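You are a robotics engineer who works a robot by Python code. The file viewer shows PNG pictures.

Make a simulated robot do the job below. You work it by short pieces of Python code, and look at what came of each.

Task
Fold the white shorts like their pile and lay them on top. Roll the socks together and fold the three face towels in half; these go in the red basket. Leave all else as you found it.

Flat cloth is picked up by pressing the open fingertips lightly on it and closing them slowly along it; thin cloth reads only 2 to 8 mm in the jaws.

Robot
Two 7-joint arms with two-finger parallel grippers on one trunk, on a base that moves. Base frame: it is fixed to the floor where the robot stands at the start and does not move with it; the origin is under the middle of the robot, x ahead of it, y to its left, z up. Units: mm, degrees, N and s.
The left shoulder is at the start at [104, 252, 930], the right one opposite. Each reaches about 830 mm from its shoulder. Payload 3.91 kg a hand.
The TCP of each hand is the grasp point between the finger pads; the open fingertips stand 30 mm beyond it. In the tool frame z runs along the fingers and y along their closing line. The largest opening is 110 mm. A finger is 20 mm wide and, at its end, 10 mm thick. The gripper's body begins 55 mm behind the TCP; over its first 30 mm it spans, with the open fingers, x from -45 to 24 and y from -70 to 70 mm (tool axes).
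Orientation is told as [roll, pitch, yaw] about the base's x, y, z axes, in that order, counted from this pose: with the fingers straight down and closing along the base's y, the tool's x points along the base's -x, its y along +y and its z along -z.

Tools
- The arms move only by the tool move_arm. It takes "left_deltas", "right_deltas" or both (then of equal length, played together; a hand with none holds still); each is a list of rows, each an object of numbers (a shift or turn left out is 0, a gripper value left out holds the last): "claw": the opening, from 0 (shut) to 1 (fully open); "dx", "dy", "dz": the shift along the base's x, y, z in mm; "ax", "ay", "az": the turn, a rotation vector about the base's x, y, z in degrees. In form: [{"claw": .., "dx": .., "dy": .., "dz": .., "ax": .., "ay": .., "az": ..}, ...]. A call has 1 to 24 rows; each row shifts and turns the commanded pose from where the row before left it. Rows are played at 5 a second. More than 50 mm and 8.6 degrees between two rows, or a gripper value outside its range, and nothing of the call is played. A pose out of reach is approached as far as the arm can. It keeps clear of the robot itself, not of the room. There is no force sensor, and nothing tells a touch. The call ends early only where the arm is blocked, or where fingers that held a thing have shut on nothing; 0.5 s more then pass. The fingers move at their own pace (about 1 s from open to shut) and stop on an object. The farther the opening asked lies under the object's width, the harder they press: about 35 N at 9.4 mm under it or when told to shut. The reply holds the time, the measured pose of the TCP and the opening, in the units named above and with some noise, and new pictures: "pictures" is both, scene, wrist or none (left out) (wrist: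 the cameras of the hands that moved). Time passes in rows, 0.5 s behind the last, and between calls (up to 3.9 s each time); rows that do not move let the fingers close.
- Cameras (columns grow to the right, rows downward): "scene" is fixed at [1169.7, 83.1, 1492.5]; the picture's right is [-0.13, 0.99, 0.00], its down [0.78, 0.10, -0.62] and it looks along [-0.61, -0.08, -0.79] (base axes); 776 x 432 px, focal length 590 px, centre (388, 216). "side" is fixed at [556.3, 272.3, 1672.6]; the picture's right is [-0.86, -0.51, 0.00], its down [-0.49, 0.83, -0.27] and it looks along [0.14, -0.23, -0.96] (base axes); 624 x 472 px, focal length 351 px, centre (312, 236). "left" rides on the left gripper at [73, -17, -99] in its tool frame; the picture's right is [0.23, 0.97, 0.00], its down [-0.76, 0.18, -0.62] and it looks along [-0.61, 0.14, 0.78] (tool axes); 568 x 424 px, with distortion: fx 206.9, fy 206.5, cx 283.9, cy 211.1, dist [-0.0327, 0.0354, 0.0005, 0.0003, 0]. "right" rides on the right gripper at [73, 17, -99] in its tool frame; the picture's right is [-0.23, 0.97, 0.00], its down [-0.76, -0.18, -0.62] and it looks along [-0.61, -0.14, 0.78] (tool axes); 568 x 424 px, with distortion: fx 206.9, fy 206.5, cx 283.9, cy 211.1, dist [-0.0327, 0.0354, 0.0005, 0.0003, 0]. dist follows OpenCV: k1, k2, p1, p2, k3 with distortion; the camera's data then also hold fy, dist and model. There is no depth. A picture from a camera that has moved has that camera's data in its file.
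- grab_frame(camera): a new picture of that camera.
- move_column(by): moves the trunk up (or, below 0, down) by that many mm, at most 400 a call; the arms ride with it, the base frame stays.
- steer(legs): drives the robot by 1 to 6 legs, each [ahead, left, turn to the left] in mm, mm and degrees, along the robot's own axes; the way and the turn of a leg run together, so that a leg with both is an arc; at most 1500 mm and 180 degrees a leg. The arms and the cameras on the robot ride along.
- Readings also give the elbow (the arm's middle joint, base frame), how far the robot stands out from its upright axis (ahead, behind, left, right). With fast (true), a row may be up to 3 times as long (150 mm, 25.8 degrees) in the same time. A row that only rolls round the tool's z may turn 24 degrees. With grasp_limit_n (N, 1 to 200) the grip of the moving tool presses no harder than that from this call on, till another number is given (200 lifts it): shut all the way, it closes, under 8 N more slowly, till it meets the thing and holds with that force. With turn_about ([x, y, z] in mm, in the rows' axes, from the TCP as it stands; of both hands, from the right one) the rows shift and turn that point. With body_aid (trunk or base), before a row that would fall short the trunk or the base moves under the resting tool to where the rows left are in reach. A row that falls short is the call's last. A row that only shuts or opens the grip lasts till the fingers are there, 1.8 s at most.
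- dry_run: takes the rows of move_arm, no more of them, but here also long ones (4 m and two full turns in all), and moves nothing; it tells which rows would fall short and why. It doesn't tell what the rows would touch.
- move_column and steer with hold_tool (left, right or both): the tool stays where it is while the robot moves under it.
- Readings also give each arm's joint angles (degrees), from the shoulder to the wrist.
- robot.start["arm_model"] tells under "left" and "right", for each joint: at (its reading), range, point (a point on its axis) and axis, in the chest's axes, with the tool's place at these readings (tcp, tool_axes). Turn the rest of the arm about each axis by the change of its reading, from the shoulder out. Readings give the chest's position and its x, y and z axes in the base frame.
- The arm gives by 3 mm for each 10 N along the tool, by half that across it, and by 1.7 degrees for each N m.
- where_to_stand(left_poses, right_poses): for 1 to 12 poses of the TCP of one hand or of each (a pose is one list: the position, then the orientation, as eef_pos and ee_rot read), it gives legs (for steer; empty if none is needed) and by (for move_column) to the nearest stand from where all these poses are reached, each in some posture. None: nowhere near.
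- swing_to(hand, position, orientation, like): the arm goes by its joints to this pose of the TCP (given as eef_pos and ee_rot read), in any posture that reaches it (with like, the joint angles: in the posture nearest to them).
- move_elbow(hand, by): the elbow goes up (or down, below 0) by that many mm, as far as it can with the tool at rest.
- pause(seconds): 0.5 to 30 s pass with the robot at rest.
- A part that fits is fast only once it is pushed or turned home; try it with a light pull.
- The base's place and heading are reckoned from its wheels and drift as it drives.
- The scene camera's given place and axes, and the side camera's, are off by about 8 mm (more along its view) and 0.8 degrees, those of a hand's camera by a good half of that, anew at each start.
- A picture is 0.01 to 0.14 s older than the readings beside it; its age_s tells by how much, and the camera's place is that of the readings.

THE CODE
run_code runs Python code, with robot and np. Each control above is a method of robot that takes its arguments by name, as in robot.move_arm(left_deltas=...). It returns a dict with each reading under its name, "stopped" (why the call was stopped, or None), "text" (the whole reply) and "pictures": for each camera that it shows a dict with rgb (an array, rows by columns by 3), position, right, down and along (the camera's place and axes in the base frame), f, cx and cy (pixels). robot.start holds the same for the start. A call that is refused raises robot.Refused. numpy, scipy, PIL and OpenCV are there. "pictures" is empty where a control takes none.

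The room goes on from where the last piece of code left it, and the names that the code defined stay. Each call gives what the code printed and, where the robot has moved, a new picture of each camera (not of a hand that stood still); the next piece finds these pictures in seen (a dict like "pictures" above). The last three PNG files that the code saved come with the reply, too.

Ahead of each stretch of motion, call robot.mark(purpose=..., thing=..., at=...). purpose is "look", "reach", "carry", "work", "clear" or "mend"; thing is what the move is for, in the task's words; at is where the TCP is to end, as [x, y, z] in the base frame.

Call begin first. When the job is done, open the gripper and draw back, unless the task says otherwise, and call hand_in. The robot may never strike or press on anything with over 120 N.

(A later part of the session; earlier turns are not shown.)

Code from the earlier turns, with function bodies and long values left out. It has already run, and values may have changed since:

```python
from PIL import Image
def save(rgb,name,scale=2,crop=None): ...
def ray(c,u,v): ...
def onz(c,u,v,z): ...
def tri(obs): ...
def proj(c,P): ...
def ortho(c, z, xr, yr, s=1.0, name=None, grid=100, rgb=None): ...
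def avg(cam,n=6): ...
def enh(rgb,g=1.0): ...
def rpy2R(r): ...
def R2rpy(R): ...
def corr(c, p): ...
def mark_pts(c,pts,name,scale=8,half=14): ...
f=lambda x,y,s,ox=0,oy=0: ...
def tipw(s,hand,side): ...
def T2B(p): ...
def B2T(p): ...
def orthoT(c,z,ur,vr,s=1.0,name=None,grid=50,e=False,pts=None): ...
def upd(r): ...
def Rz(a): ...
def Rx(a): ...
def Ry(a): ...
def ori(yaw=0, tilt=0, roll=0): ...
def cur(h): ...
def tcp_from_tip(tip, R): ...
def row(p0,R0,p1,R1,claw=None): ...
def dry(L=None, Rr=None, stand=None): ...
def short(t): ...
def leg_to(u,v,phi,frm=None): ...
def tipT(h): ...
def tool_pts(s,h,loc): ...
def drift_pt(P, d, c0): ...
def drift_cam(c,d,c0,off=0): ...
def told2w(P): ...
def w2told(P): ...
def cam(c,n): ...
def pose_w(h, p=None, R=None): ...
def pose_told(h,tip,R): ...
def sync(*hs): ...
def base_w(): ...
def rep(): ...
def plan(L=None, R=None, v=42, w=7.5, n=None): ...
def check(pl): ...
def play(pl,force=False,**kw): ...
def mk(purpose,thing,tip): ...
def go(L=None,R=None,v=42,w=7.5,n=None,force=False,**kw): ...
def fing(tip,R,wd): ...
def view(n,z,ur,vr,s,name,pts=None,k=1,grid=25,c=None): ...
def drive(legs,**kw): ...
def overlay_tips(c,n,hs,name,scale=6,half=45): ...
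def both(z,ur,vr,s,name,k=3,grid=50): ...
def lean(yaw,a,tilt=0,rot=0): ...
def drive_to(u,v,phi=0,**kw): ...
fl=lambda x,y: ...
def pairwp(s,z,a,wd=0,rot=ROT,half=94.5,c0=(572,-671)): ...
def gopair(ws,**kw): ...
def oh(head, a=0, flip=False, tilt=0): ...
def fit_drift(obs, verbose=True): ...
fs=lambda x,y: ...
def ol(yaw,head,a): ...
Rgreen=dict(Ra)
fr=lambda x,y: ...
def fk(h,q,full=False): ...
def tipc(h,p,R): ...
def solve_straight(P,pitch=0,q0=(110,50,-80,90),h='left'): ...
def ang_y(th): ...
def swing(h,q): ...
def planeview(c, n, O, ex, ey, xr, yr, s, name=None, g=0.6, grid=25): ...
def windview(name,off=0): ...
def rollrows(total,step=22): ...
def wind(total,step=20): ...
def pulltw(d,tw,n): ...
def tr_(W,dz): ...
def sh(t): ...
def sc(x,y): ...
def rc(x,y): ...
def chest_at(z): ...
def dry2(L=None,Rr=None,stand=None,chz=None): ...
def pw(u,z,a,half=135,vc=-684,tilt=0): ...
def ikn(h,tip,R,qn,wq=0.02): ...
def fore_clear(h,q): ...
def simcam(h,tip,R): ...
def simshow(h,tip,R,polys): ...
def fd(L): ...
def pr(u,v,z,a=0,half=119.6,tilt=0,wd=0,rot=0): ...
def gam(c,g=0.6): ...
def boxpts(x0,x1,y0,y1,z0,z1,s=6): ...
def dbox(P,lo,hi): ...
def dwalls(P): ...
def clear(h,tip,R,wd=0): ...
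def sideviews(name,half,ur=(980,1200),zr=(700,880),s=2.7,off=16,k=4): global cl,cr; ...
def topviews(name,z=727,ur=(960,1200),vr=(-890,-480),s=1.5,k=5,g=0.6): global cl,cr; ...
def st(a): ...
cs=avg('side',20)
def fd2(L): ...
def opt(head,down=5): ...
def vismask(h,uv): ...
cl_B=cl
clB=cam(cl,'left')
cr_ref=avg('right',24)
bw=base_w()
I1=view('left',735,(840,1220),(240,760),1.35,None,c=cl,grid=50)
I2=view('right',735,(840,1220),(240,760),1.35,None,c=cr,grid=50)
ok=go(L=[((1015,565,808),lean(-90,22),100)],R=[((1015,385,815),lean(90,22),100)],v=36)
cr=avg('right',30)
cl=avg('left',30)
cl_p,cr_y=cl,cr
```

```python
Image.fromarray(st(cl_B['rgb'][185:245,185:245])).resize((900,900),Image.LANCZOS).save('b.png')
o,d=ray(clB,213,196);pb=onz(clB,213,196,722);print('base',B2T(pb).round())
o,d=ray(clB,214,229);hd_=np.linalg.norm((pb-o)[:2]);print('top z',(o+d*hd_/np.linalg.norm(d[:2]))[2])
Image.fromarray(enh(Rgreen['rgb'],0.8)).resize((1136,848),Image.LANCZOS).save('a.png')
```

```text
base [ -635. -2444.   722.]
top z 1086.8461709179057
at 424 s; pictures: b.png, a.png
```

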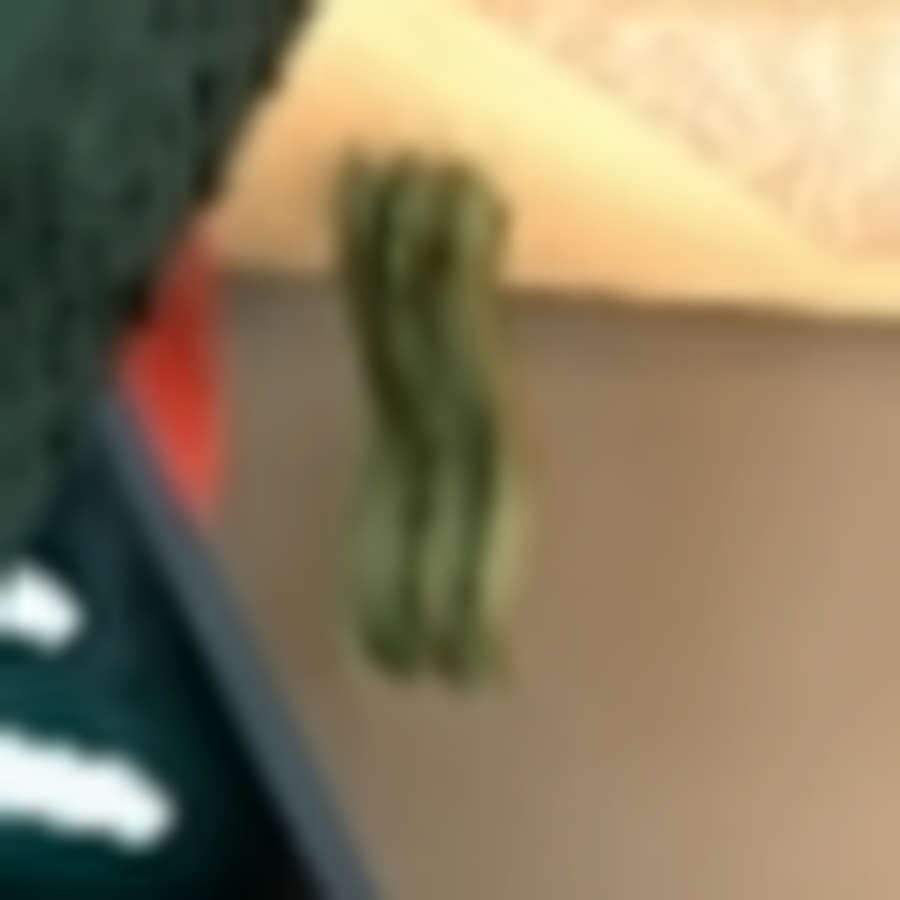

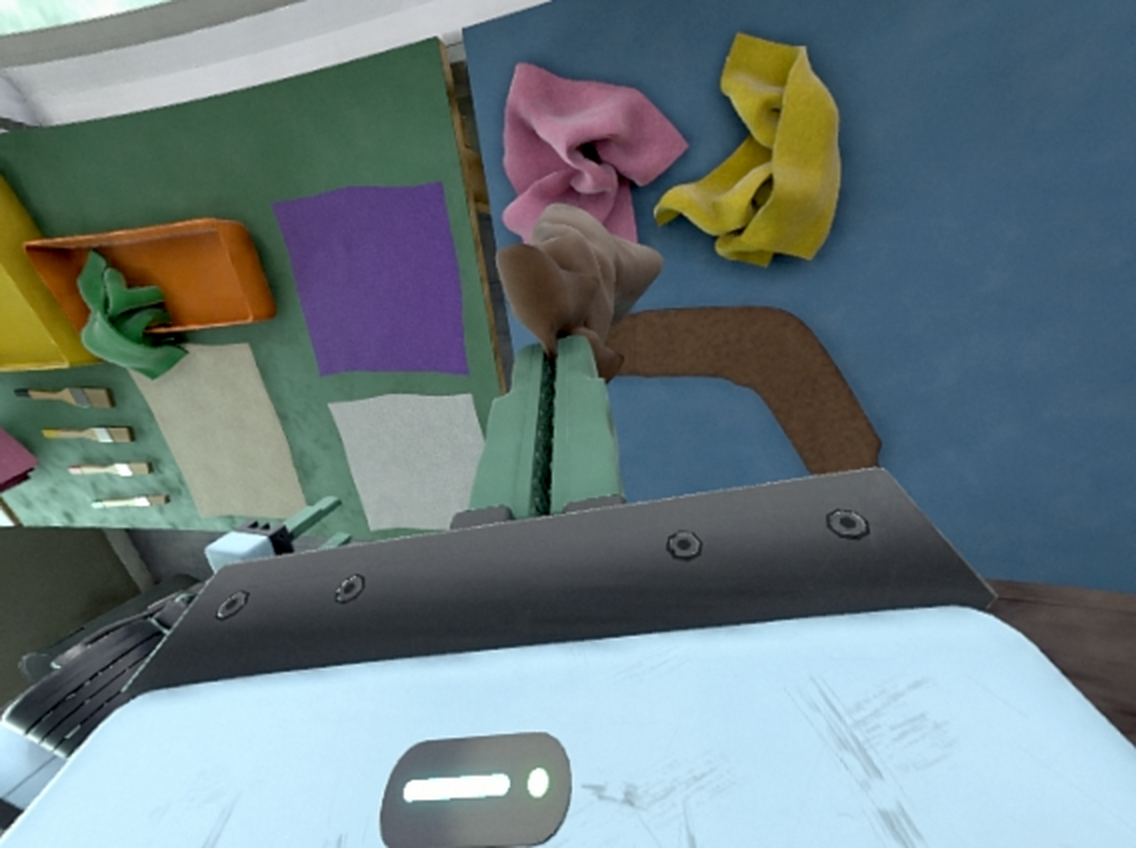

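```python
Cs=cam(cs,'side')
def sp(x,y):return (x+.5)/4-.5,160+(y+.5)/4-.5
cn={k:B2T(onz(Cs,*sp(*p),722)) for k,p in dict(A=(508,583),B=(628,388),C=(593,233),D=(296,320),Y1=(808,263),Y2=(562,118),Y3=(845,218),Y4=(628,336),T=(198,346)).items()}
for k,p in cn.items():print(k,p.round())
I1=view('left',722,(860,1220),(420,760),2,None,c=cl_p,grid=25,pts=list(cn.values()));I2=view('right',722,(860,1220),(260,600),2,None,c=cr_y,grid=25,pts=list(cn.values()))
Image.fromarray(np.hstack([I1,I2])).save('a.png')
view('side',722,(860,1220),(260,760),2.4,'b.png',c=cs,grid=25)
```

```text
A [903. 649. 722.]
B [941. 507. 722.]
C [1042.  448.  722.]
D [1150.  626.  722.]
Y1 [912. 364. 722.]
Y2 [1124.  404.  722.]
Y3 [916. 323. 722.]
Y4 [968. 482. 722.]
T [1186.  682.  722.]
at 424 s; pictures: a.png, b.png
```

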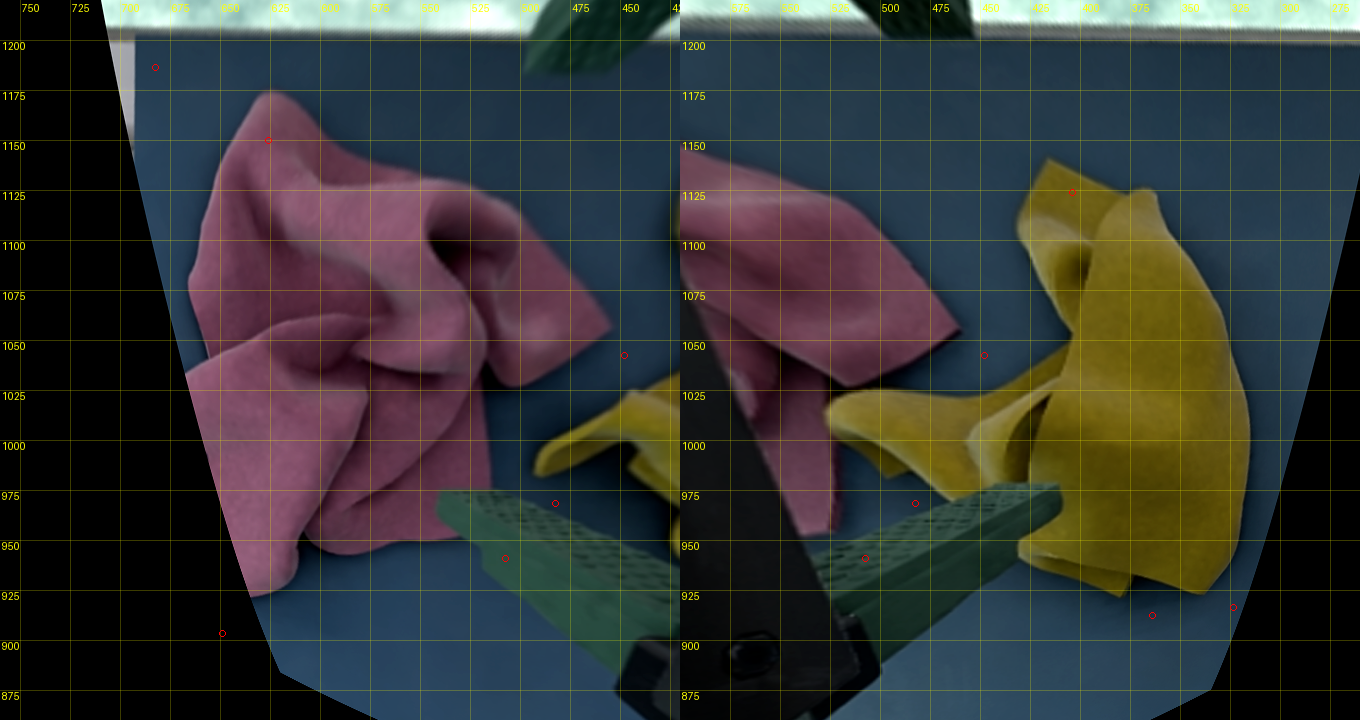

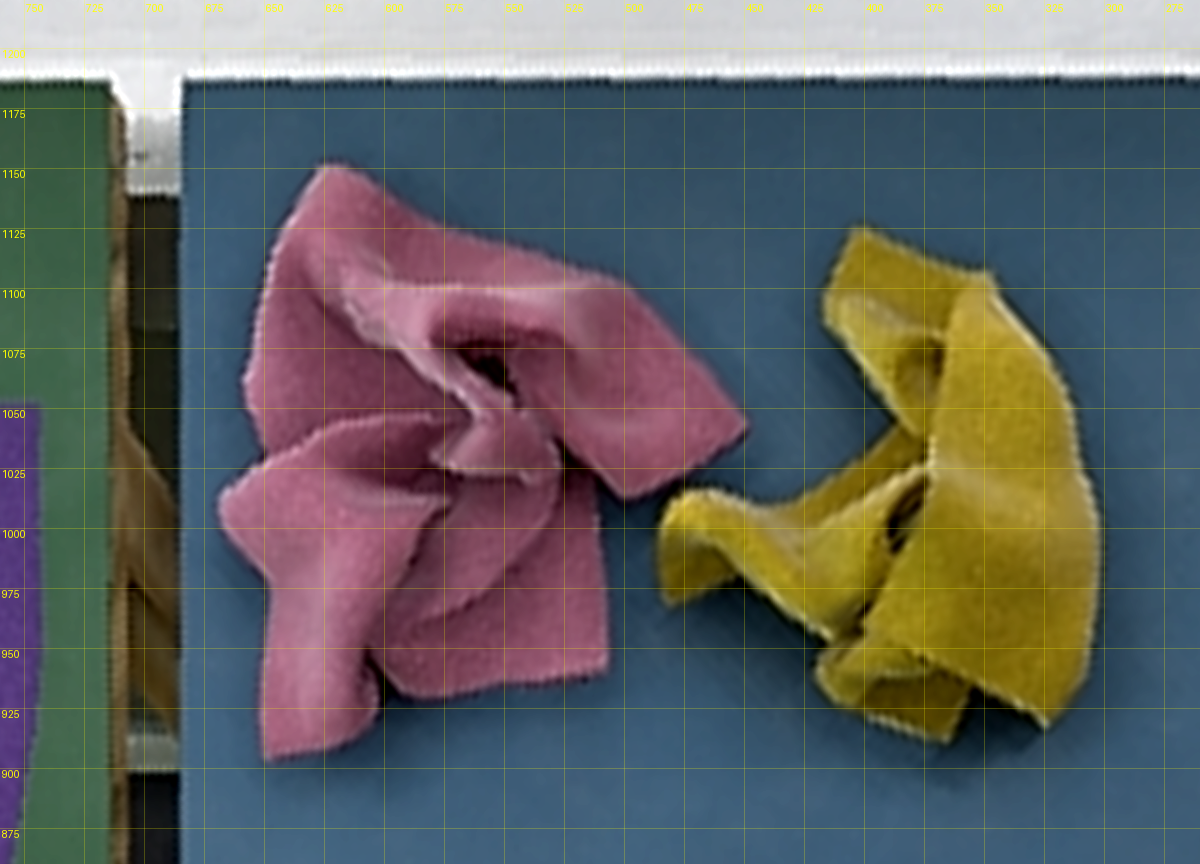

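```python
z=722
fd([(cl_p,'left',(1203,693,720.5),(1186,682)),(cr_y,'right',(922,379,z),(912,364)),(cr_y,'right',(1141,416,z),(1124,404)),(cr_y,'right',(953,522,z),(941,507)),(cl_p,'left',(1057,454,z),(1042,448))])
rep()
for yl,yr in ((-45,45),(-135,135),(-90,90),(0,0),(-180,180)):
  for st_ in ((262,560,0),(262,600,0)):
    Wl=[(np.array([922,632,800.]),ori(yl,12)),(np.array([922,632,719.]),ori(yl,12))];Wr=[(np.array([958,526,800.]),ori(yr,15)),(np.array([958,526,719.]),ori(yr,15))]
    print(yl,yr,st_,sh(dry2(Wl,Wr,st_,1037)))
```

```text
drift [ 37.54 -12.78  -5.23] was [54.6  8.   0. ] -6.04 res [ 0.1  0.5 -2.5  0.6  4.   0.7 -2.5  1.   1.5 -6.5]
t 424.1 stopped None base [265.4 398.2   0.4] chest z 1037.5
left tip [999.1 551.3 808.1] meas-cmd [-0.8 -0.6  0.1] rpy [ 22.    0.1 -89.1] w 99.6 q [124, 19, -93, 62, 76, -71, -44] elb [ 597.  775. 1024.]
right tip [1002.1  371.4  815.2] meas-cmd [-0.3 -0.5  0.2] rpy [-22.    0.   90.8] w 100.4 q [122, 1, -84, 45, 68, -76, -45] elb [ 659.  219. 1013.]
-45 45 (262, 560, 0) OK
-45 45 (262, 600, 0) OK
-135 135 (262, 560, 0) right row 1, 2  row 1: the arm is stretched; short by 13.0 mm and 21.0 degrees
-135 135 (262, 600, 0) right row 1, 2  row 1: the arm is stretched; short by 16.0 mm and 16.0 degrees
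-90 90 (262, 560, 0) OK
-90 90 (262, 600, 0) OK
0 0 (262, 560, 0) OK
0 0 (262, 600, 0) OK
-180 180 (262, 560, 0) left row 1, 2  row 1: the arm is stretched; short by 3.0 mm and 3.0 degrees
-180 180 (262, 600, 0) left row 1, 2  row 1: the arm is stretched; short by 22.0 mm and 15.0 degrees
at 424 s; pictures: scene, side
```

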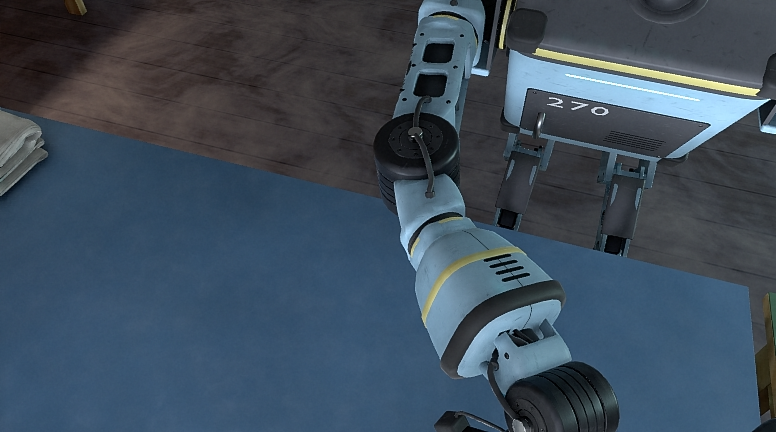

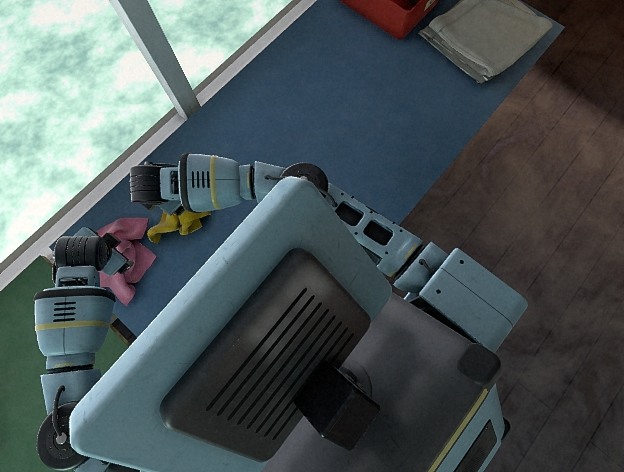

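```python
mk('reach','pink face towel',(920,640,720))
ok=go(L=[((900,490,830),ori(-15,12),40)],R=[((900,275,840),ori(15,12),44)],v=40)
if ok: drive_to(258,562,0.4)
rep()
cr=avg('right',10);cl=avg('left',10)
I1=view('left',722,(860,1100),(460,720),2.7,None,c=cl,grid=25,pts=list(cn.values()));I2=view('right',722,(860,1100),(400,660),2.7,None,c=cr,grid=25,pts=list(cn.values()))
Image.fromarray(np.hstack([I1,I2])).save('a.png')
```

```text
STOPPED stopped in leg 1: the robot was blocked (the scanner: something stands in the base's way); the commanded pose is now the measured one
t 432.7 stopped stopped in leg 1: the robot was blocked (the scanner: something stands in the base's way); the commanded pose is now the measured one base [257.4 538.5   0.1] chest z 1036.1
left tip [893.5 630.5 830.3] meas-cmd [0. 0. 0.] rpy [ -0.1 -12.  -14.7] w 39.6 q [124, 21, -87, 79, 81, -84, 43] elb [ 573.  926. 1027.]
right tip [893.6 415.5 839.9] meas-cmd [0. 0. 0.] rpy [ -0.1 -12.1  15.2] w 44.4 q [118, 26, -74, 82, 75, -93, 39] elb [ 634.  214. 1000.]
at 433 s; pictures: scene, right, left, side, a.png
```

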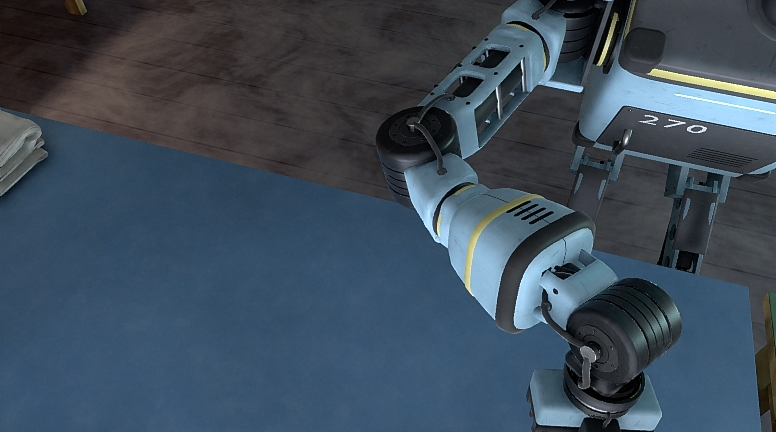

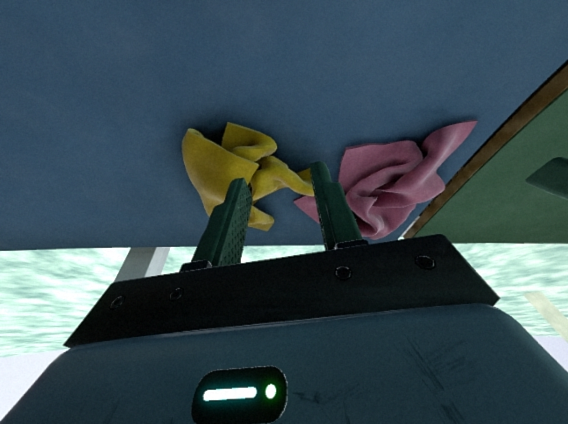

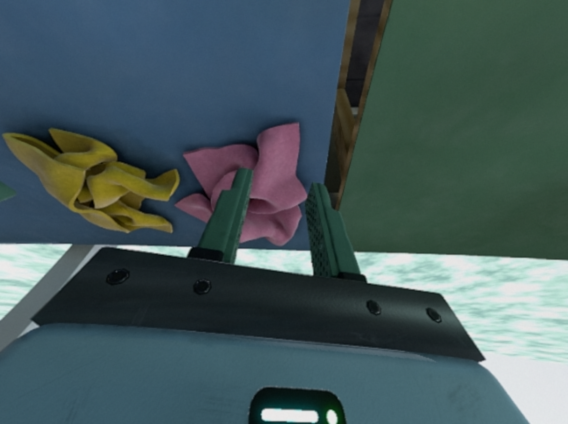

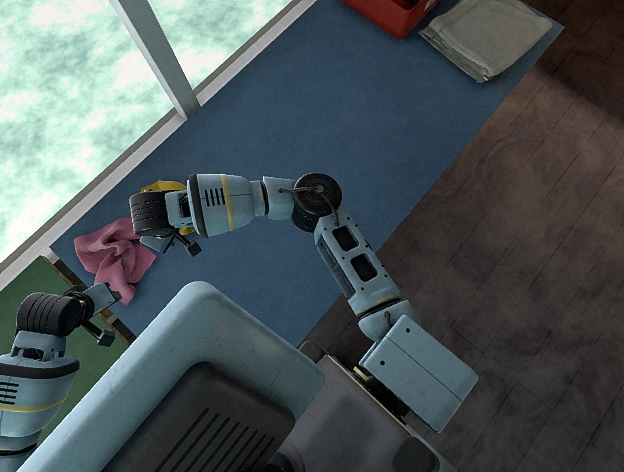

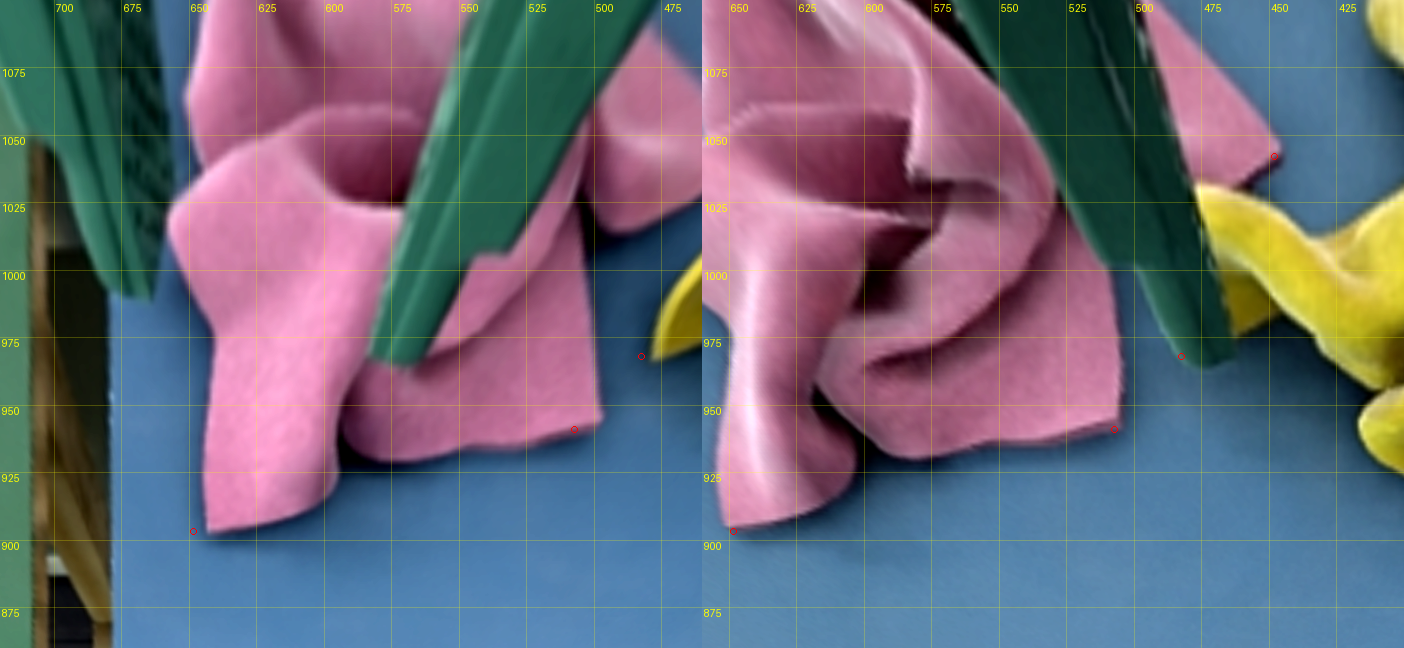

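```python
cr=avg('right',30);cl=avg('left',30)
Image.fromarray(st(cl['rgb'][105:255,165:325])).resize((1120,1050),Image.BICUBIC).save('a.png')
Image.fromarray(st(cr['rgb'][105:250,285:485])).resize((1400,1015),Image.BICUBIC).save('b.png')
Image.fromarray(np.hstack([st(cl['rgb'][115:245,0:190]),st(cr['rgb'][110:240,170:330])])).resize((1400,520),Image.BICUBIC).save('c.png')
```

```text
at 433 s; pictures: a.png, b.png, c.png
```

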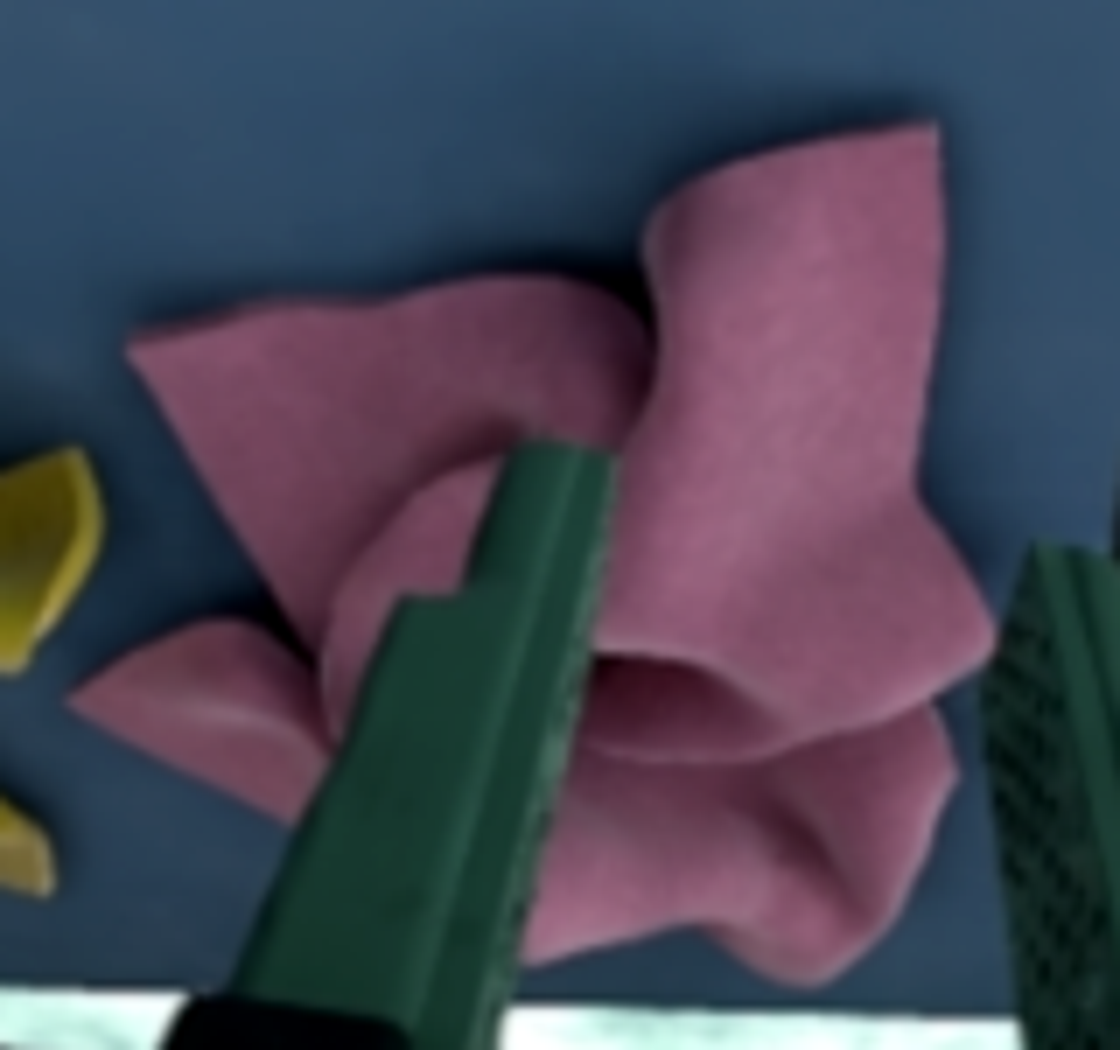

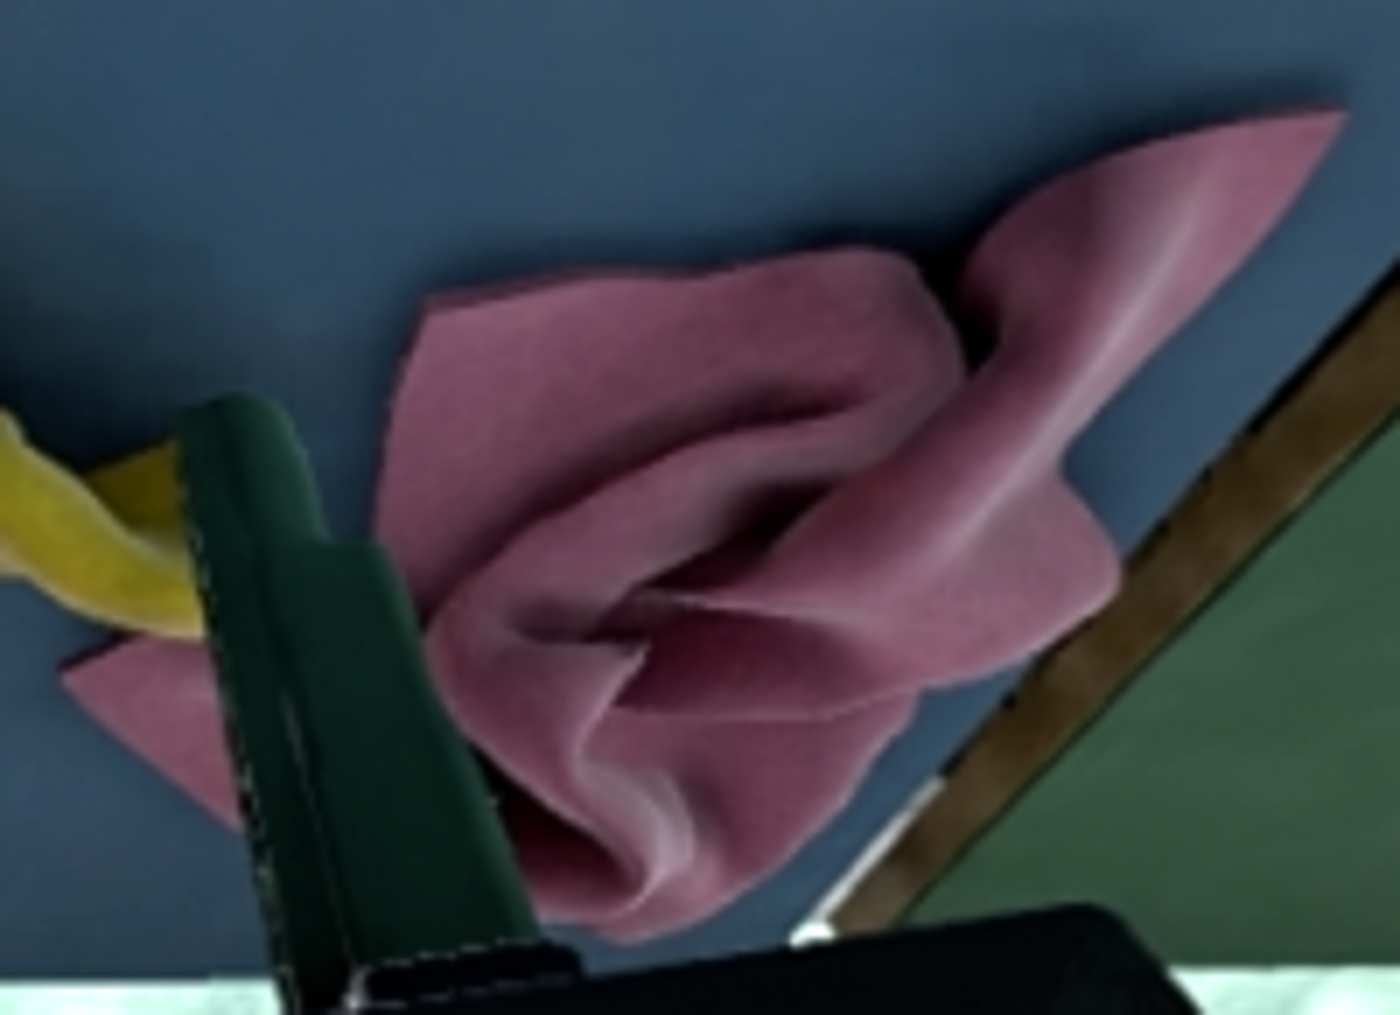

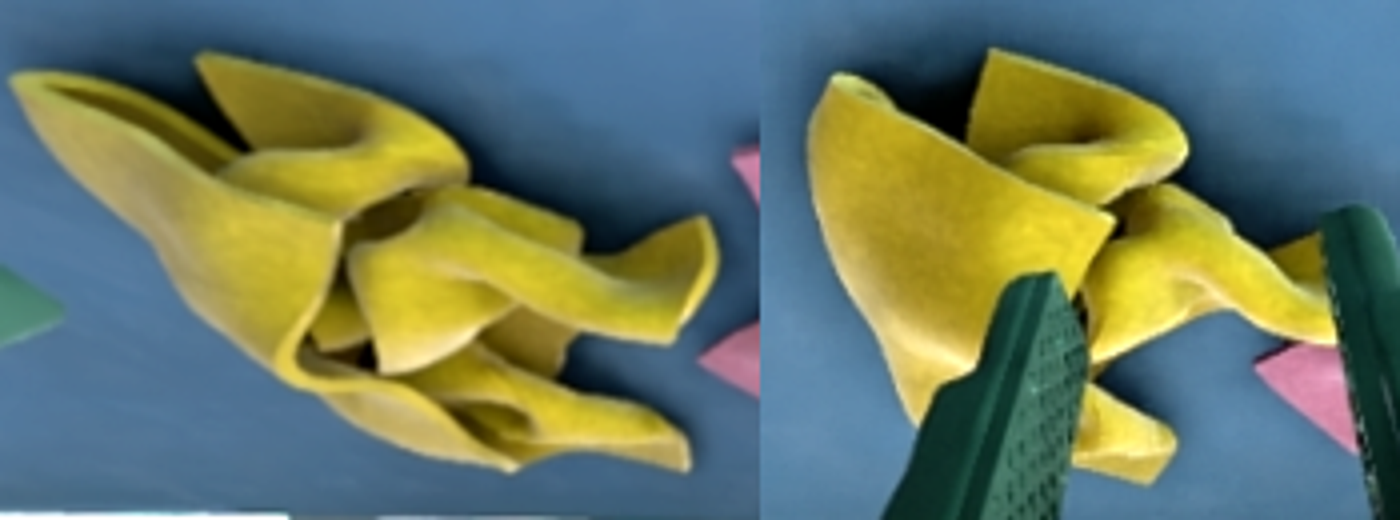

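```python
import inspect
from PIL import Image
print(rep())
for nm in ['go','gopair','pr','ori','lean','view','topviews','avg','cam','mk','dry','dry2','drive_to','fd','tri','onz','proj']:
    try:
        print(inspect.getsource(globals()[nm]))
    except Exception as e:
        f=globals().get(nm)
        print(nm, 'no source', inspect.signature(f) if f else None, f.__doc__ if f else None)
a=robot.grab_frame(camera='scene'); b=robot.grab_frame(camera='side')
def getrgb(x,n):
    return x['pictures'][n]['rgb'] if 'pictures' in x and n in x['pictures'] else x['rgb']
Image.fromarray(getrgb(a,'scene')).resize((1552,864),Image.LANCZOS).save('scene_now.png')
Image.fromarray(getrgb(b,'side')).resize((1248,944),Image.LANCZOS).save('side_now.png')
```

```text
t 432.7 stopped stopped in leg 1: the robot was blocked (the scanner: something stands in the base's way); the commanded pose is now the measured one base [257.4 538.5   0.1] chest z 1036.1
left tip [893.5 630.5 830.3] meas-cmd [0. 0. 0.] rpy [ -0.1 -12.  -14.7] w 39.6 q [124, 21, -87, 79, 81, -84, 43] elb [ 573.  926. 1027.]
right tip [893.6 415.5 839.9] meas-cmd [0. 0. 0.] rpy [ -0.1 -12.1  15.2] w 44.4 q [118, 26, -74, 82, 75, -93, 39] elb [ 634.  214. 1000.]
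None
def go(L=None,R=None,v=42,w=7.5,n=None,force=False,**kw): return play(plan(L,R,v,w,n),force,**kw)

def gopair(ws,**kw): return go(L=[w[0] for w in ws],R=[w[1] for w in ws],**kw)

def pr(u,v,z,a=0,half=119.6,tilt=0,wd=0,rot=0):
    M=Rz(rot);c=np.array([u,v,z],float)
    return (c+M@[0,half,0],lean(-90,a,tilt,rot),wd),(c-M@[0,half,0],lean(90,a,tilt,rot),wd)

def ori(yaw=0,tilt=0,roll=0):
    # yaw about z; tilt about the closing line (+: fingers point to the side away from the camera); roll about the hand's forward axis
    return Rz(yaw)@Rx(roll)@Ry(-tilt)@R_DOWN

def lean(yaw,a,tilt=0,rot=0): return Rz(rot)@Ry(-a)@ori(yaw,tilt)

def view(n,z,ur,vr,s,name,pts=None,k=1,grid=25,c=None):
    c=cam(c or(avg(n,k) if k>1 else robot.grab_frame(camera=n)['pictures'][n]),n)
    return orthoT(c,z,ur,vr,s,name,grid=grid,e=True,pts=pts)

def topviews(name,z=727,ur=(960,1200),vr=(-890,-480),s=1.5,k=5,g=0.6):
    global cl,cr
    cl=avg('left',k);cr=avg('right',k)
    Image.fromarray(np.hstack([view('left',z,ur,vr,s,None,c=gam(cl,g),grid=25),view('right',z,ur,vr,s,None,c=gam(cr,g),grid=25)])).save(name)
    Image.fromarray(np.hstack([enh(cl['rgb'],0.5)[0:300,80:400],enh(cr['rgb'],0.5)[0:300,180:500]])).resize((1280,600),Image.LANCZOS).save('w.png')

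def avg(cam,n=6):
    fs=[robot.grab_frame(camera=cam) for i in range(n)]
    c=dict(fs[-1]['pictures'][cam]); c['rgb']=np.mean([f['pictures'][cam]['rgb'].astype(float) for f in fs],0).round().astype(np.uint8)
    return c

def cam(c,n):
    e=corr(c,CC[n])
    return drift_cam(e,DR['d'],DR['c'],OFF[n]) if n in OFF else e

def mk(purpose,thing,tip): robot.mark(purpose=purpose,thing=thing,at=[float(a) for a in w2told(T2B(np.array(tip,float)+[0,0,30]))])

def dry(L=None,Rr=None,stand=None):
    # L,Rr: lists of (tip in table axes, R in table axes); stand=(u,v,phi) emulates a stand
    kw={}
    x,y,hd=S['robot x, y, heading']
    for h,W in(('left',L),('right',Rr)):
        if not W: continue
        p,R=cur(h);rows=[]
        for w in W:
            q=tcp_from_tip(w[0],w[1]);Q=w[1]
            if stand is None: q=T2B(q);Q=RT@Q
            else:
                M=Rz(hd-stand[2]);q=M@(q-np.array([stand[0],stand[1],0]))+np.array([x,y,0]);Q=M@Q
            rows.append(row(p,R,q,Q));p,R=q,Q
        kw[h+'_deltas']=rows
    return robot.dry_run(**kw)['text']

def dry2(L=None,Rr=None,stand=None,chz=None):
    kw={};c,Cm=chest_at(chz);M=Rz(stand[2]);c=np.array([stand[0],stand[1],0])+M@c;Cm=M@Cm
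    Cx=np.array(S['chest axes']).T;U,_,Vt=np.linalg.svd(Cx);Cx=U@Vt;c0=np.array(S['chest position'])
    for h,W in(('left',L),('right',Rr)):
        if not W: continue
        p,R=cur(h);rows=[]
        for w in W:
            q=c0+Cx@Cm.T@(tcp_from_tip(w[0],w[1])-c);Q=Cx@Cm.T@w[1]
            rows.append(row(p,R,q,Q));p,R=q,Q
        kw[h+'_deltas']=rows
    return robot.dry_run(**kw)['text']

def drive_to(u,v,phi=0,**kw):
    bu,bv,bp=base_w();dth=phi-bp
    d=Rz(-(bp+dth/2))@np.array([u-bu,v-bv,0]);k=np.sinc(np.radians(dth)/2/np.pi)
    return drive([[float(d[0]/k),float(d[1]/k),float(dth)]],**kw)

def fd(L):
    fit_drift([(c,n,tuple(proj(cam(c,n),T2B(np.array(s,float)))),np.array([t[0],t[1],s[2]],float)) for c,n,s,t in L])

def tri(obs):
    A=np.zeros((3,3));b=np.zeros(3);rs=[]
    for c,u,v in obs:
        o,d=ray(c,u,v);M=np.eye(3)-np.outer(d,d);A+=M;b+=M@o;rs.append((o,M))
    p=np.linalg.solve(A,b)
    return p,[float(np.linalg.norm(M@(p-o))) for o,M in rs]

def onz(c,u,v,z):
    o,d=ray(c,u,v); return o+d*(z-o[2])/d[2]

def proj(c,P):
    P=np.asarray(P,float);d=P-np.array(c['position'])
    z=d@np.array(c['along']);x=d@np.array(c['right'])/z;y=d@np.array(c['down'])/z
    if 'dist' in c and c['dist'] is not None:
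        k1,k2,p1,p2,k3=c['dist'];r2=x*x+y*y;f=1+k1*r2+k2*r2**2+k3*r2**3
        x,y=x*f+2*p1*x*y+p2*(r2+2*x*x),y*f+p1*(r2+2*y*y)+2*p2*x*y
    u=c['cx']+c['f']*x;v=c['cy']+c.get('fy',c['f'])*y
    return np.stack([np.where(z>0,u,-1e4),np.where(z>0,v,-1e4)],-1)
at 433 s; pictures: scene_now.png, side_now.png
```

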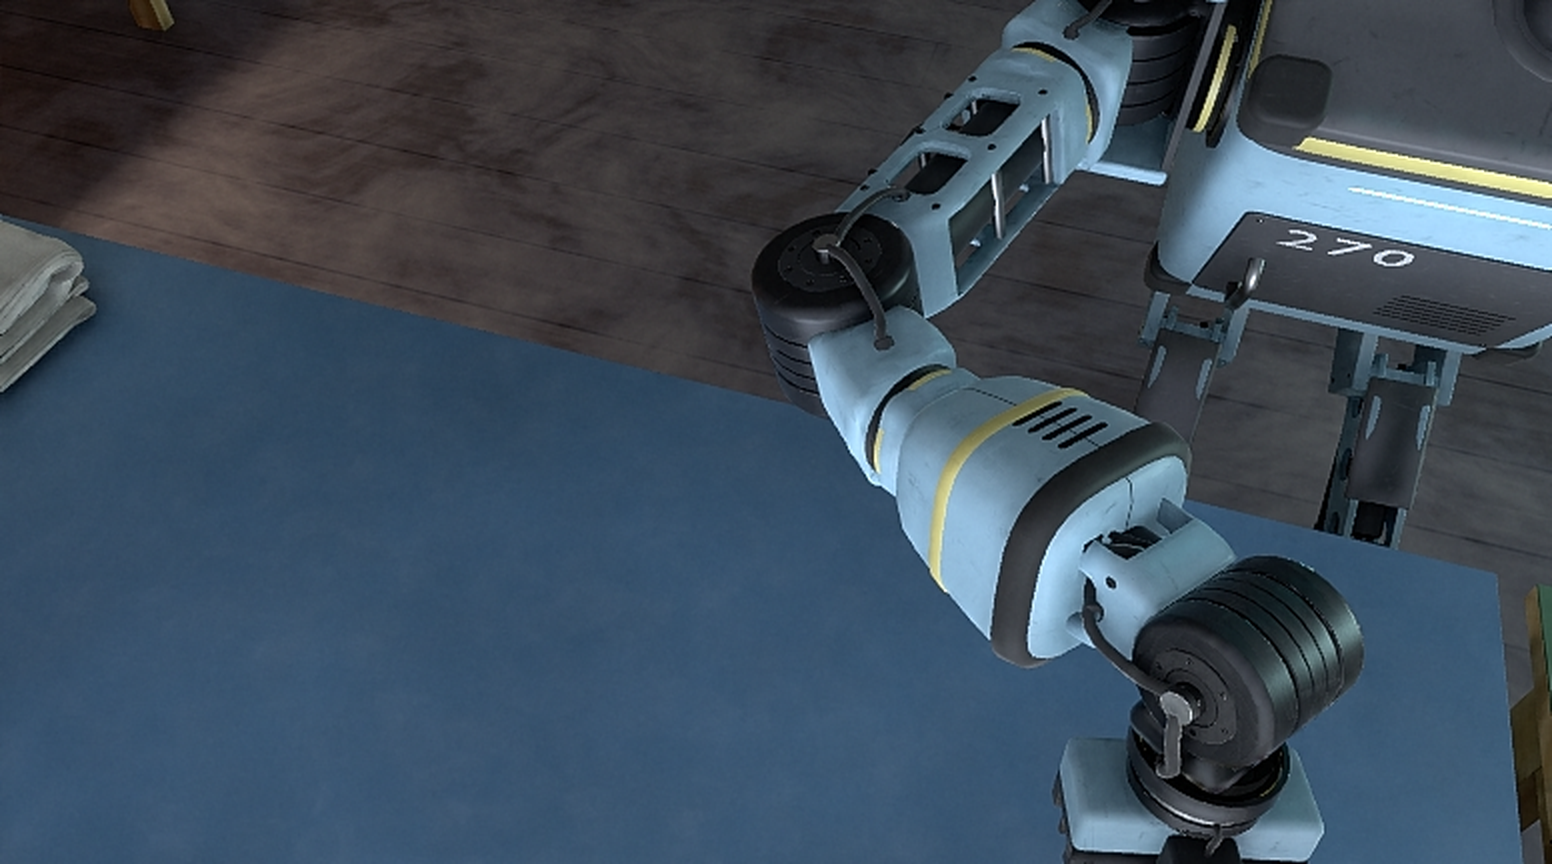

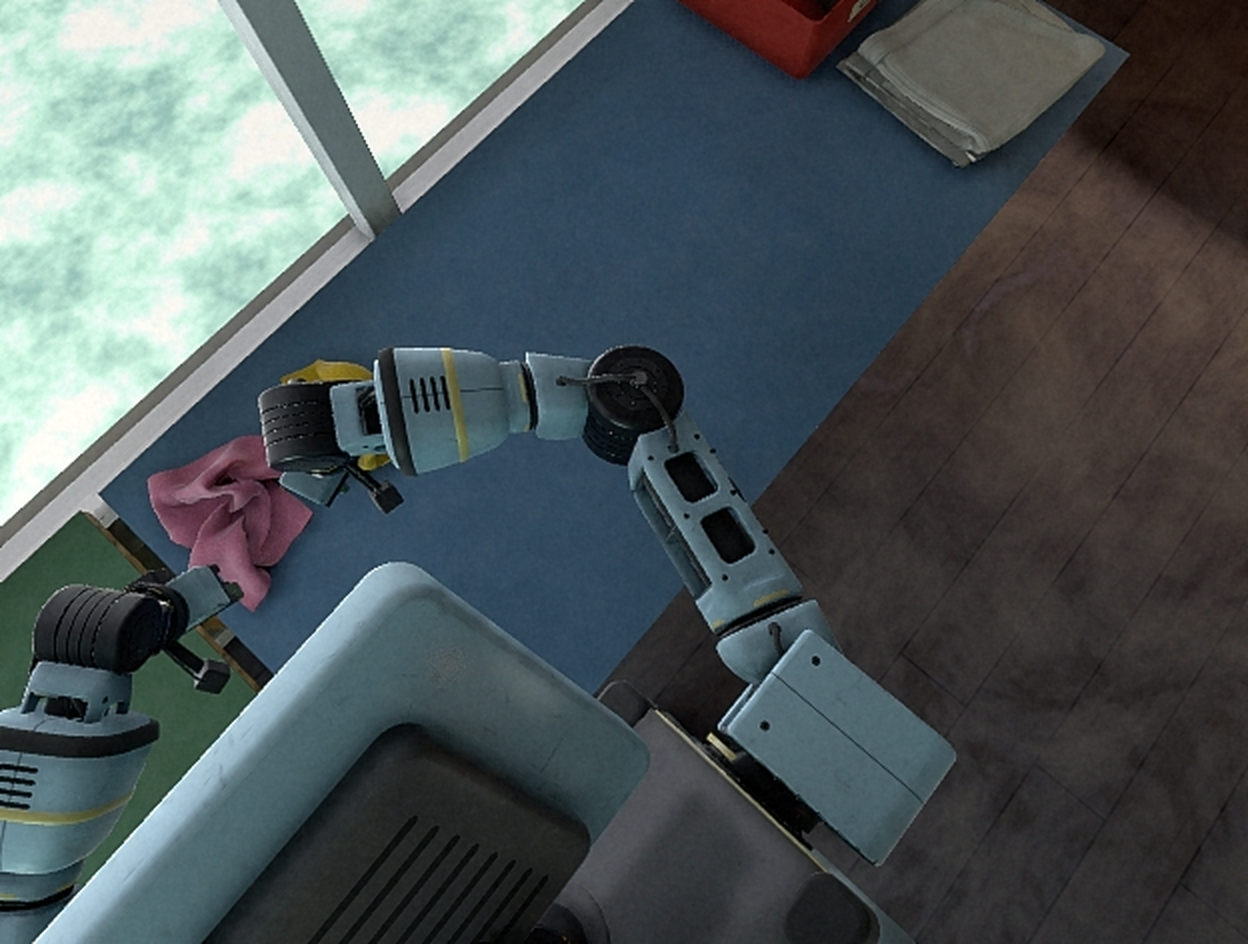

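```python
p=robot.start['pictures']
print(p.keys())
Image.fromarray(p['scene']['rgb']).resize((1552,864),Image.LANCZOS).save('s0.png')
Image.fromarray(p['side']['rgb']).resize((1248,944),Image.LANCZOS).save('s1.png')
cl=avg('left',6);cr=avg('right',6)
Image.fromarray(np.hstack([gam(cl,0.7)['rgb'],gam(cr,0.7)['rgb']])).resize((1704,636),Image.LANCZOS).save('w.png')
import os
print(sorted(os.listdir('.')))
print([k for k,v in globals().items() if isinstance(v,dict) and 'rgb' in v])
```

```text
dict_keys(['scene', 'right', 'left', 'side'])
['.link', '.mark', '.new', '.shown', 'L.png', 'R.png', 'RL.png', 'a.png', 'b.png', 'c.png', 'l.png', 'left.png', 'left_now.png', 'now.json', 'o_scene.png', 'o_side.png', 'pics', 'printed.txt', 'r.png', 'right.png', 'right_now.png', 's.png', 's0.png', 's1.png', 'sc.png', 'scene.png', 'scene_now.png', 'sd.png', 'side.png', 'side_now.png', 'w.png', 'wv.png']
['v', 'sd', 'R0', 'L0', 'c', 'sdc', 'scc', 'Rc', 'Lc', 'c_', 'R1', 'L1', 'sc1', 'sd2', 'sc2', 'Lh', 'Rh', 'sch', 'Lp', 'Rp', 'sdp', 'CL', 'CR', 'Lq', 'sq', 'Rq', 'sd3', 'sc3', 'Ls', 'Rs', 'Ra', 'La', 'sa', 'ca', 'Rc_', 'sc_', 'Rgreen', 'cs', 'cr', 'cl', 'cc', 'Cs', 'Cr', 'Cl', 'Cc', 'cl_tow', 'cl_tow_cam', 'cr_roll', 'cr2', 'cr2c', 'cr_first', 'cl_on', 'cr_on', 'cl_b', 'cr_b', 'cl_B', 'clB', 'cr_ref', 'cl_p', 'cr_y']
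at 433 s; pictures: s0.png, s1.png, w.png
```

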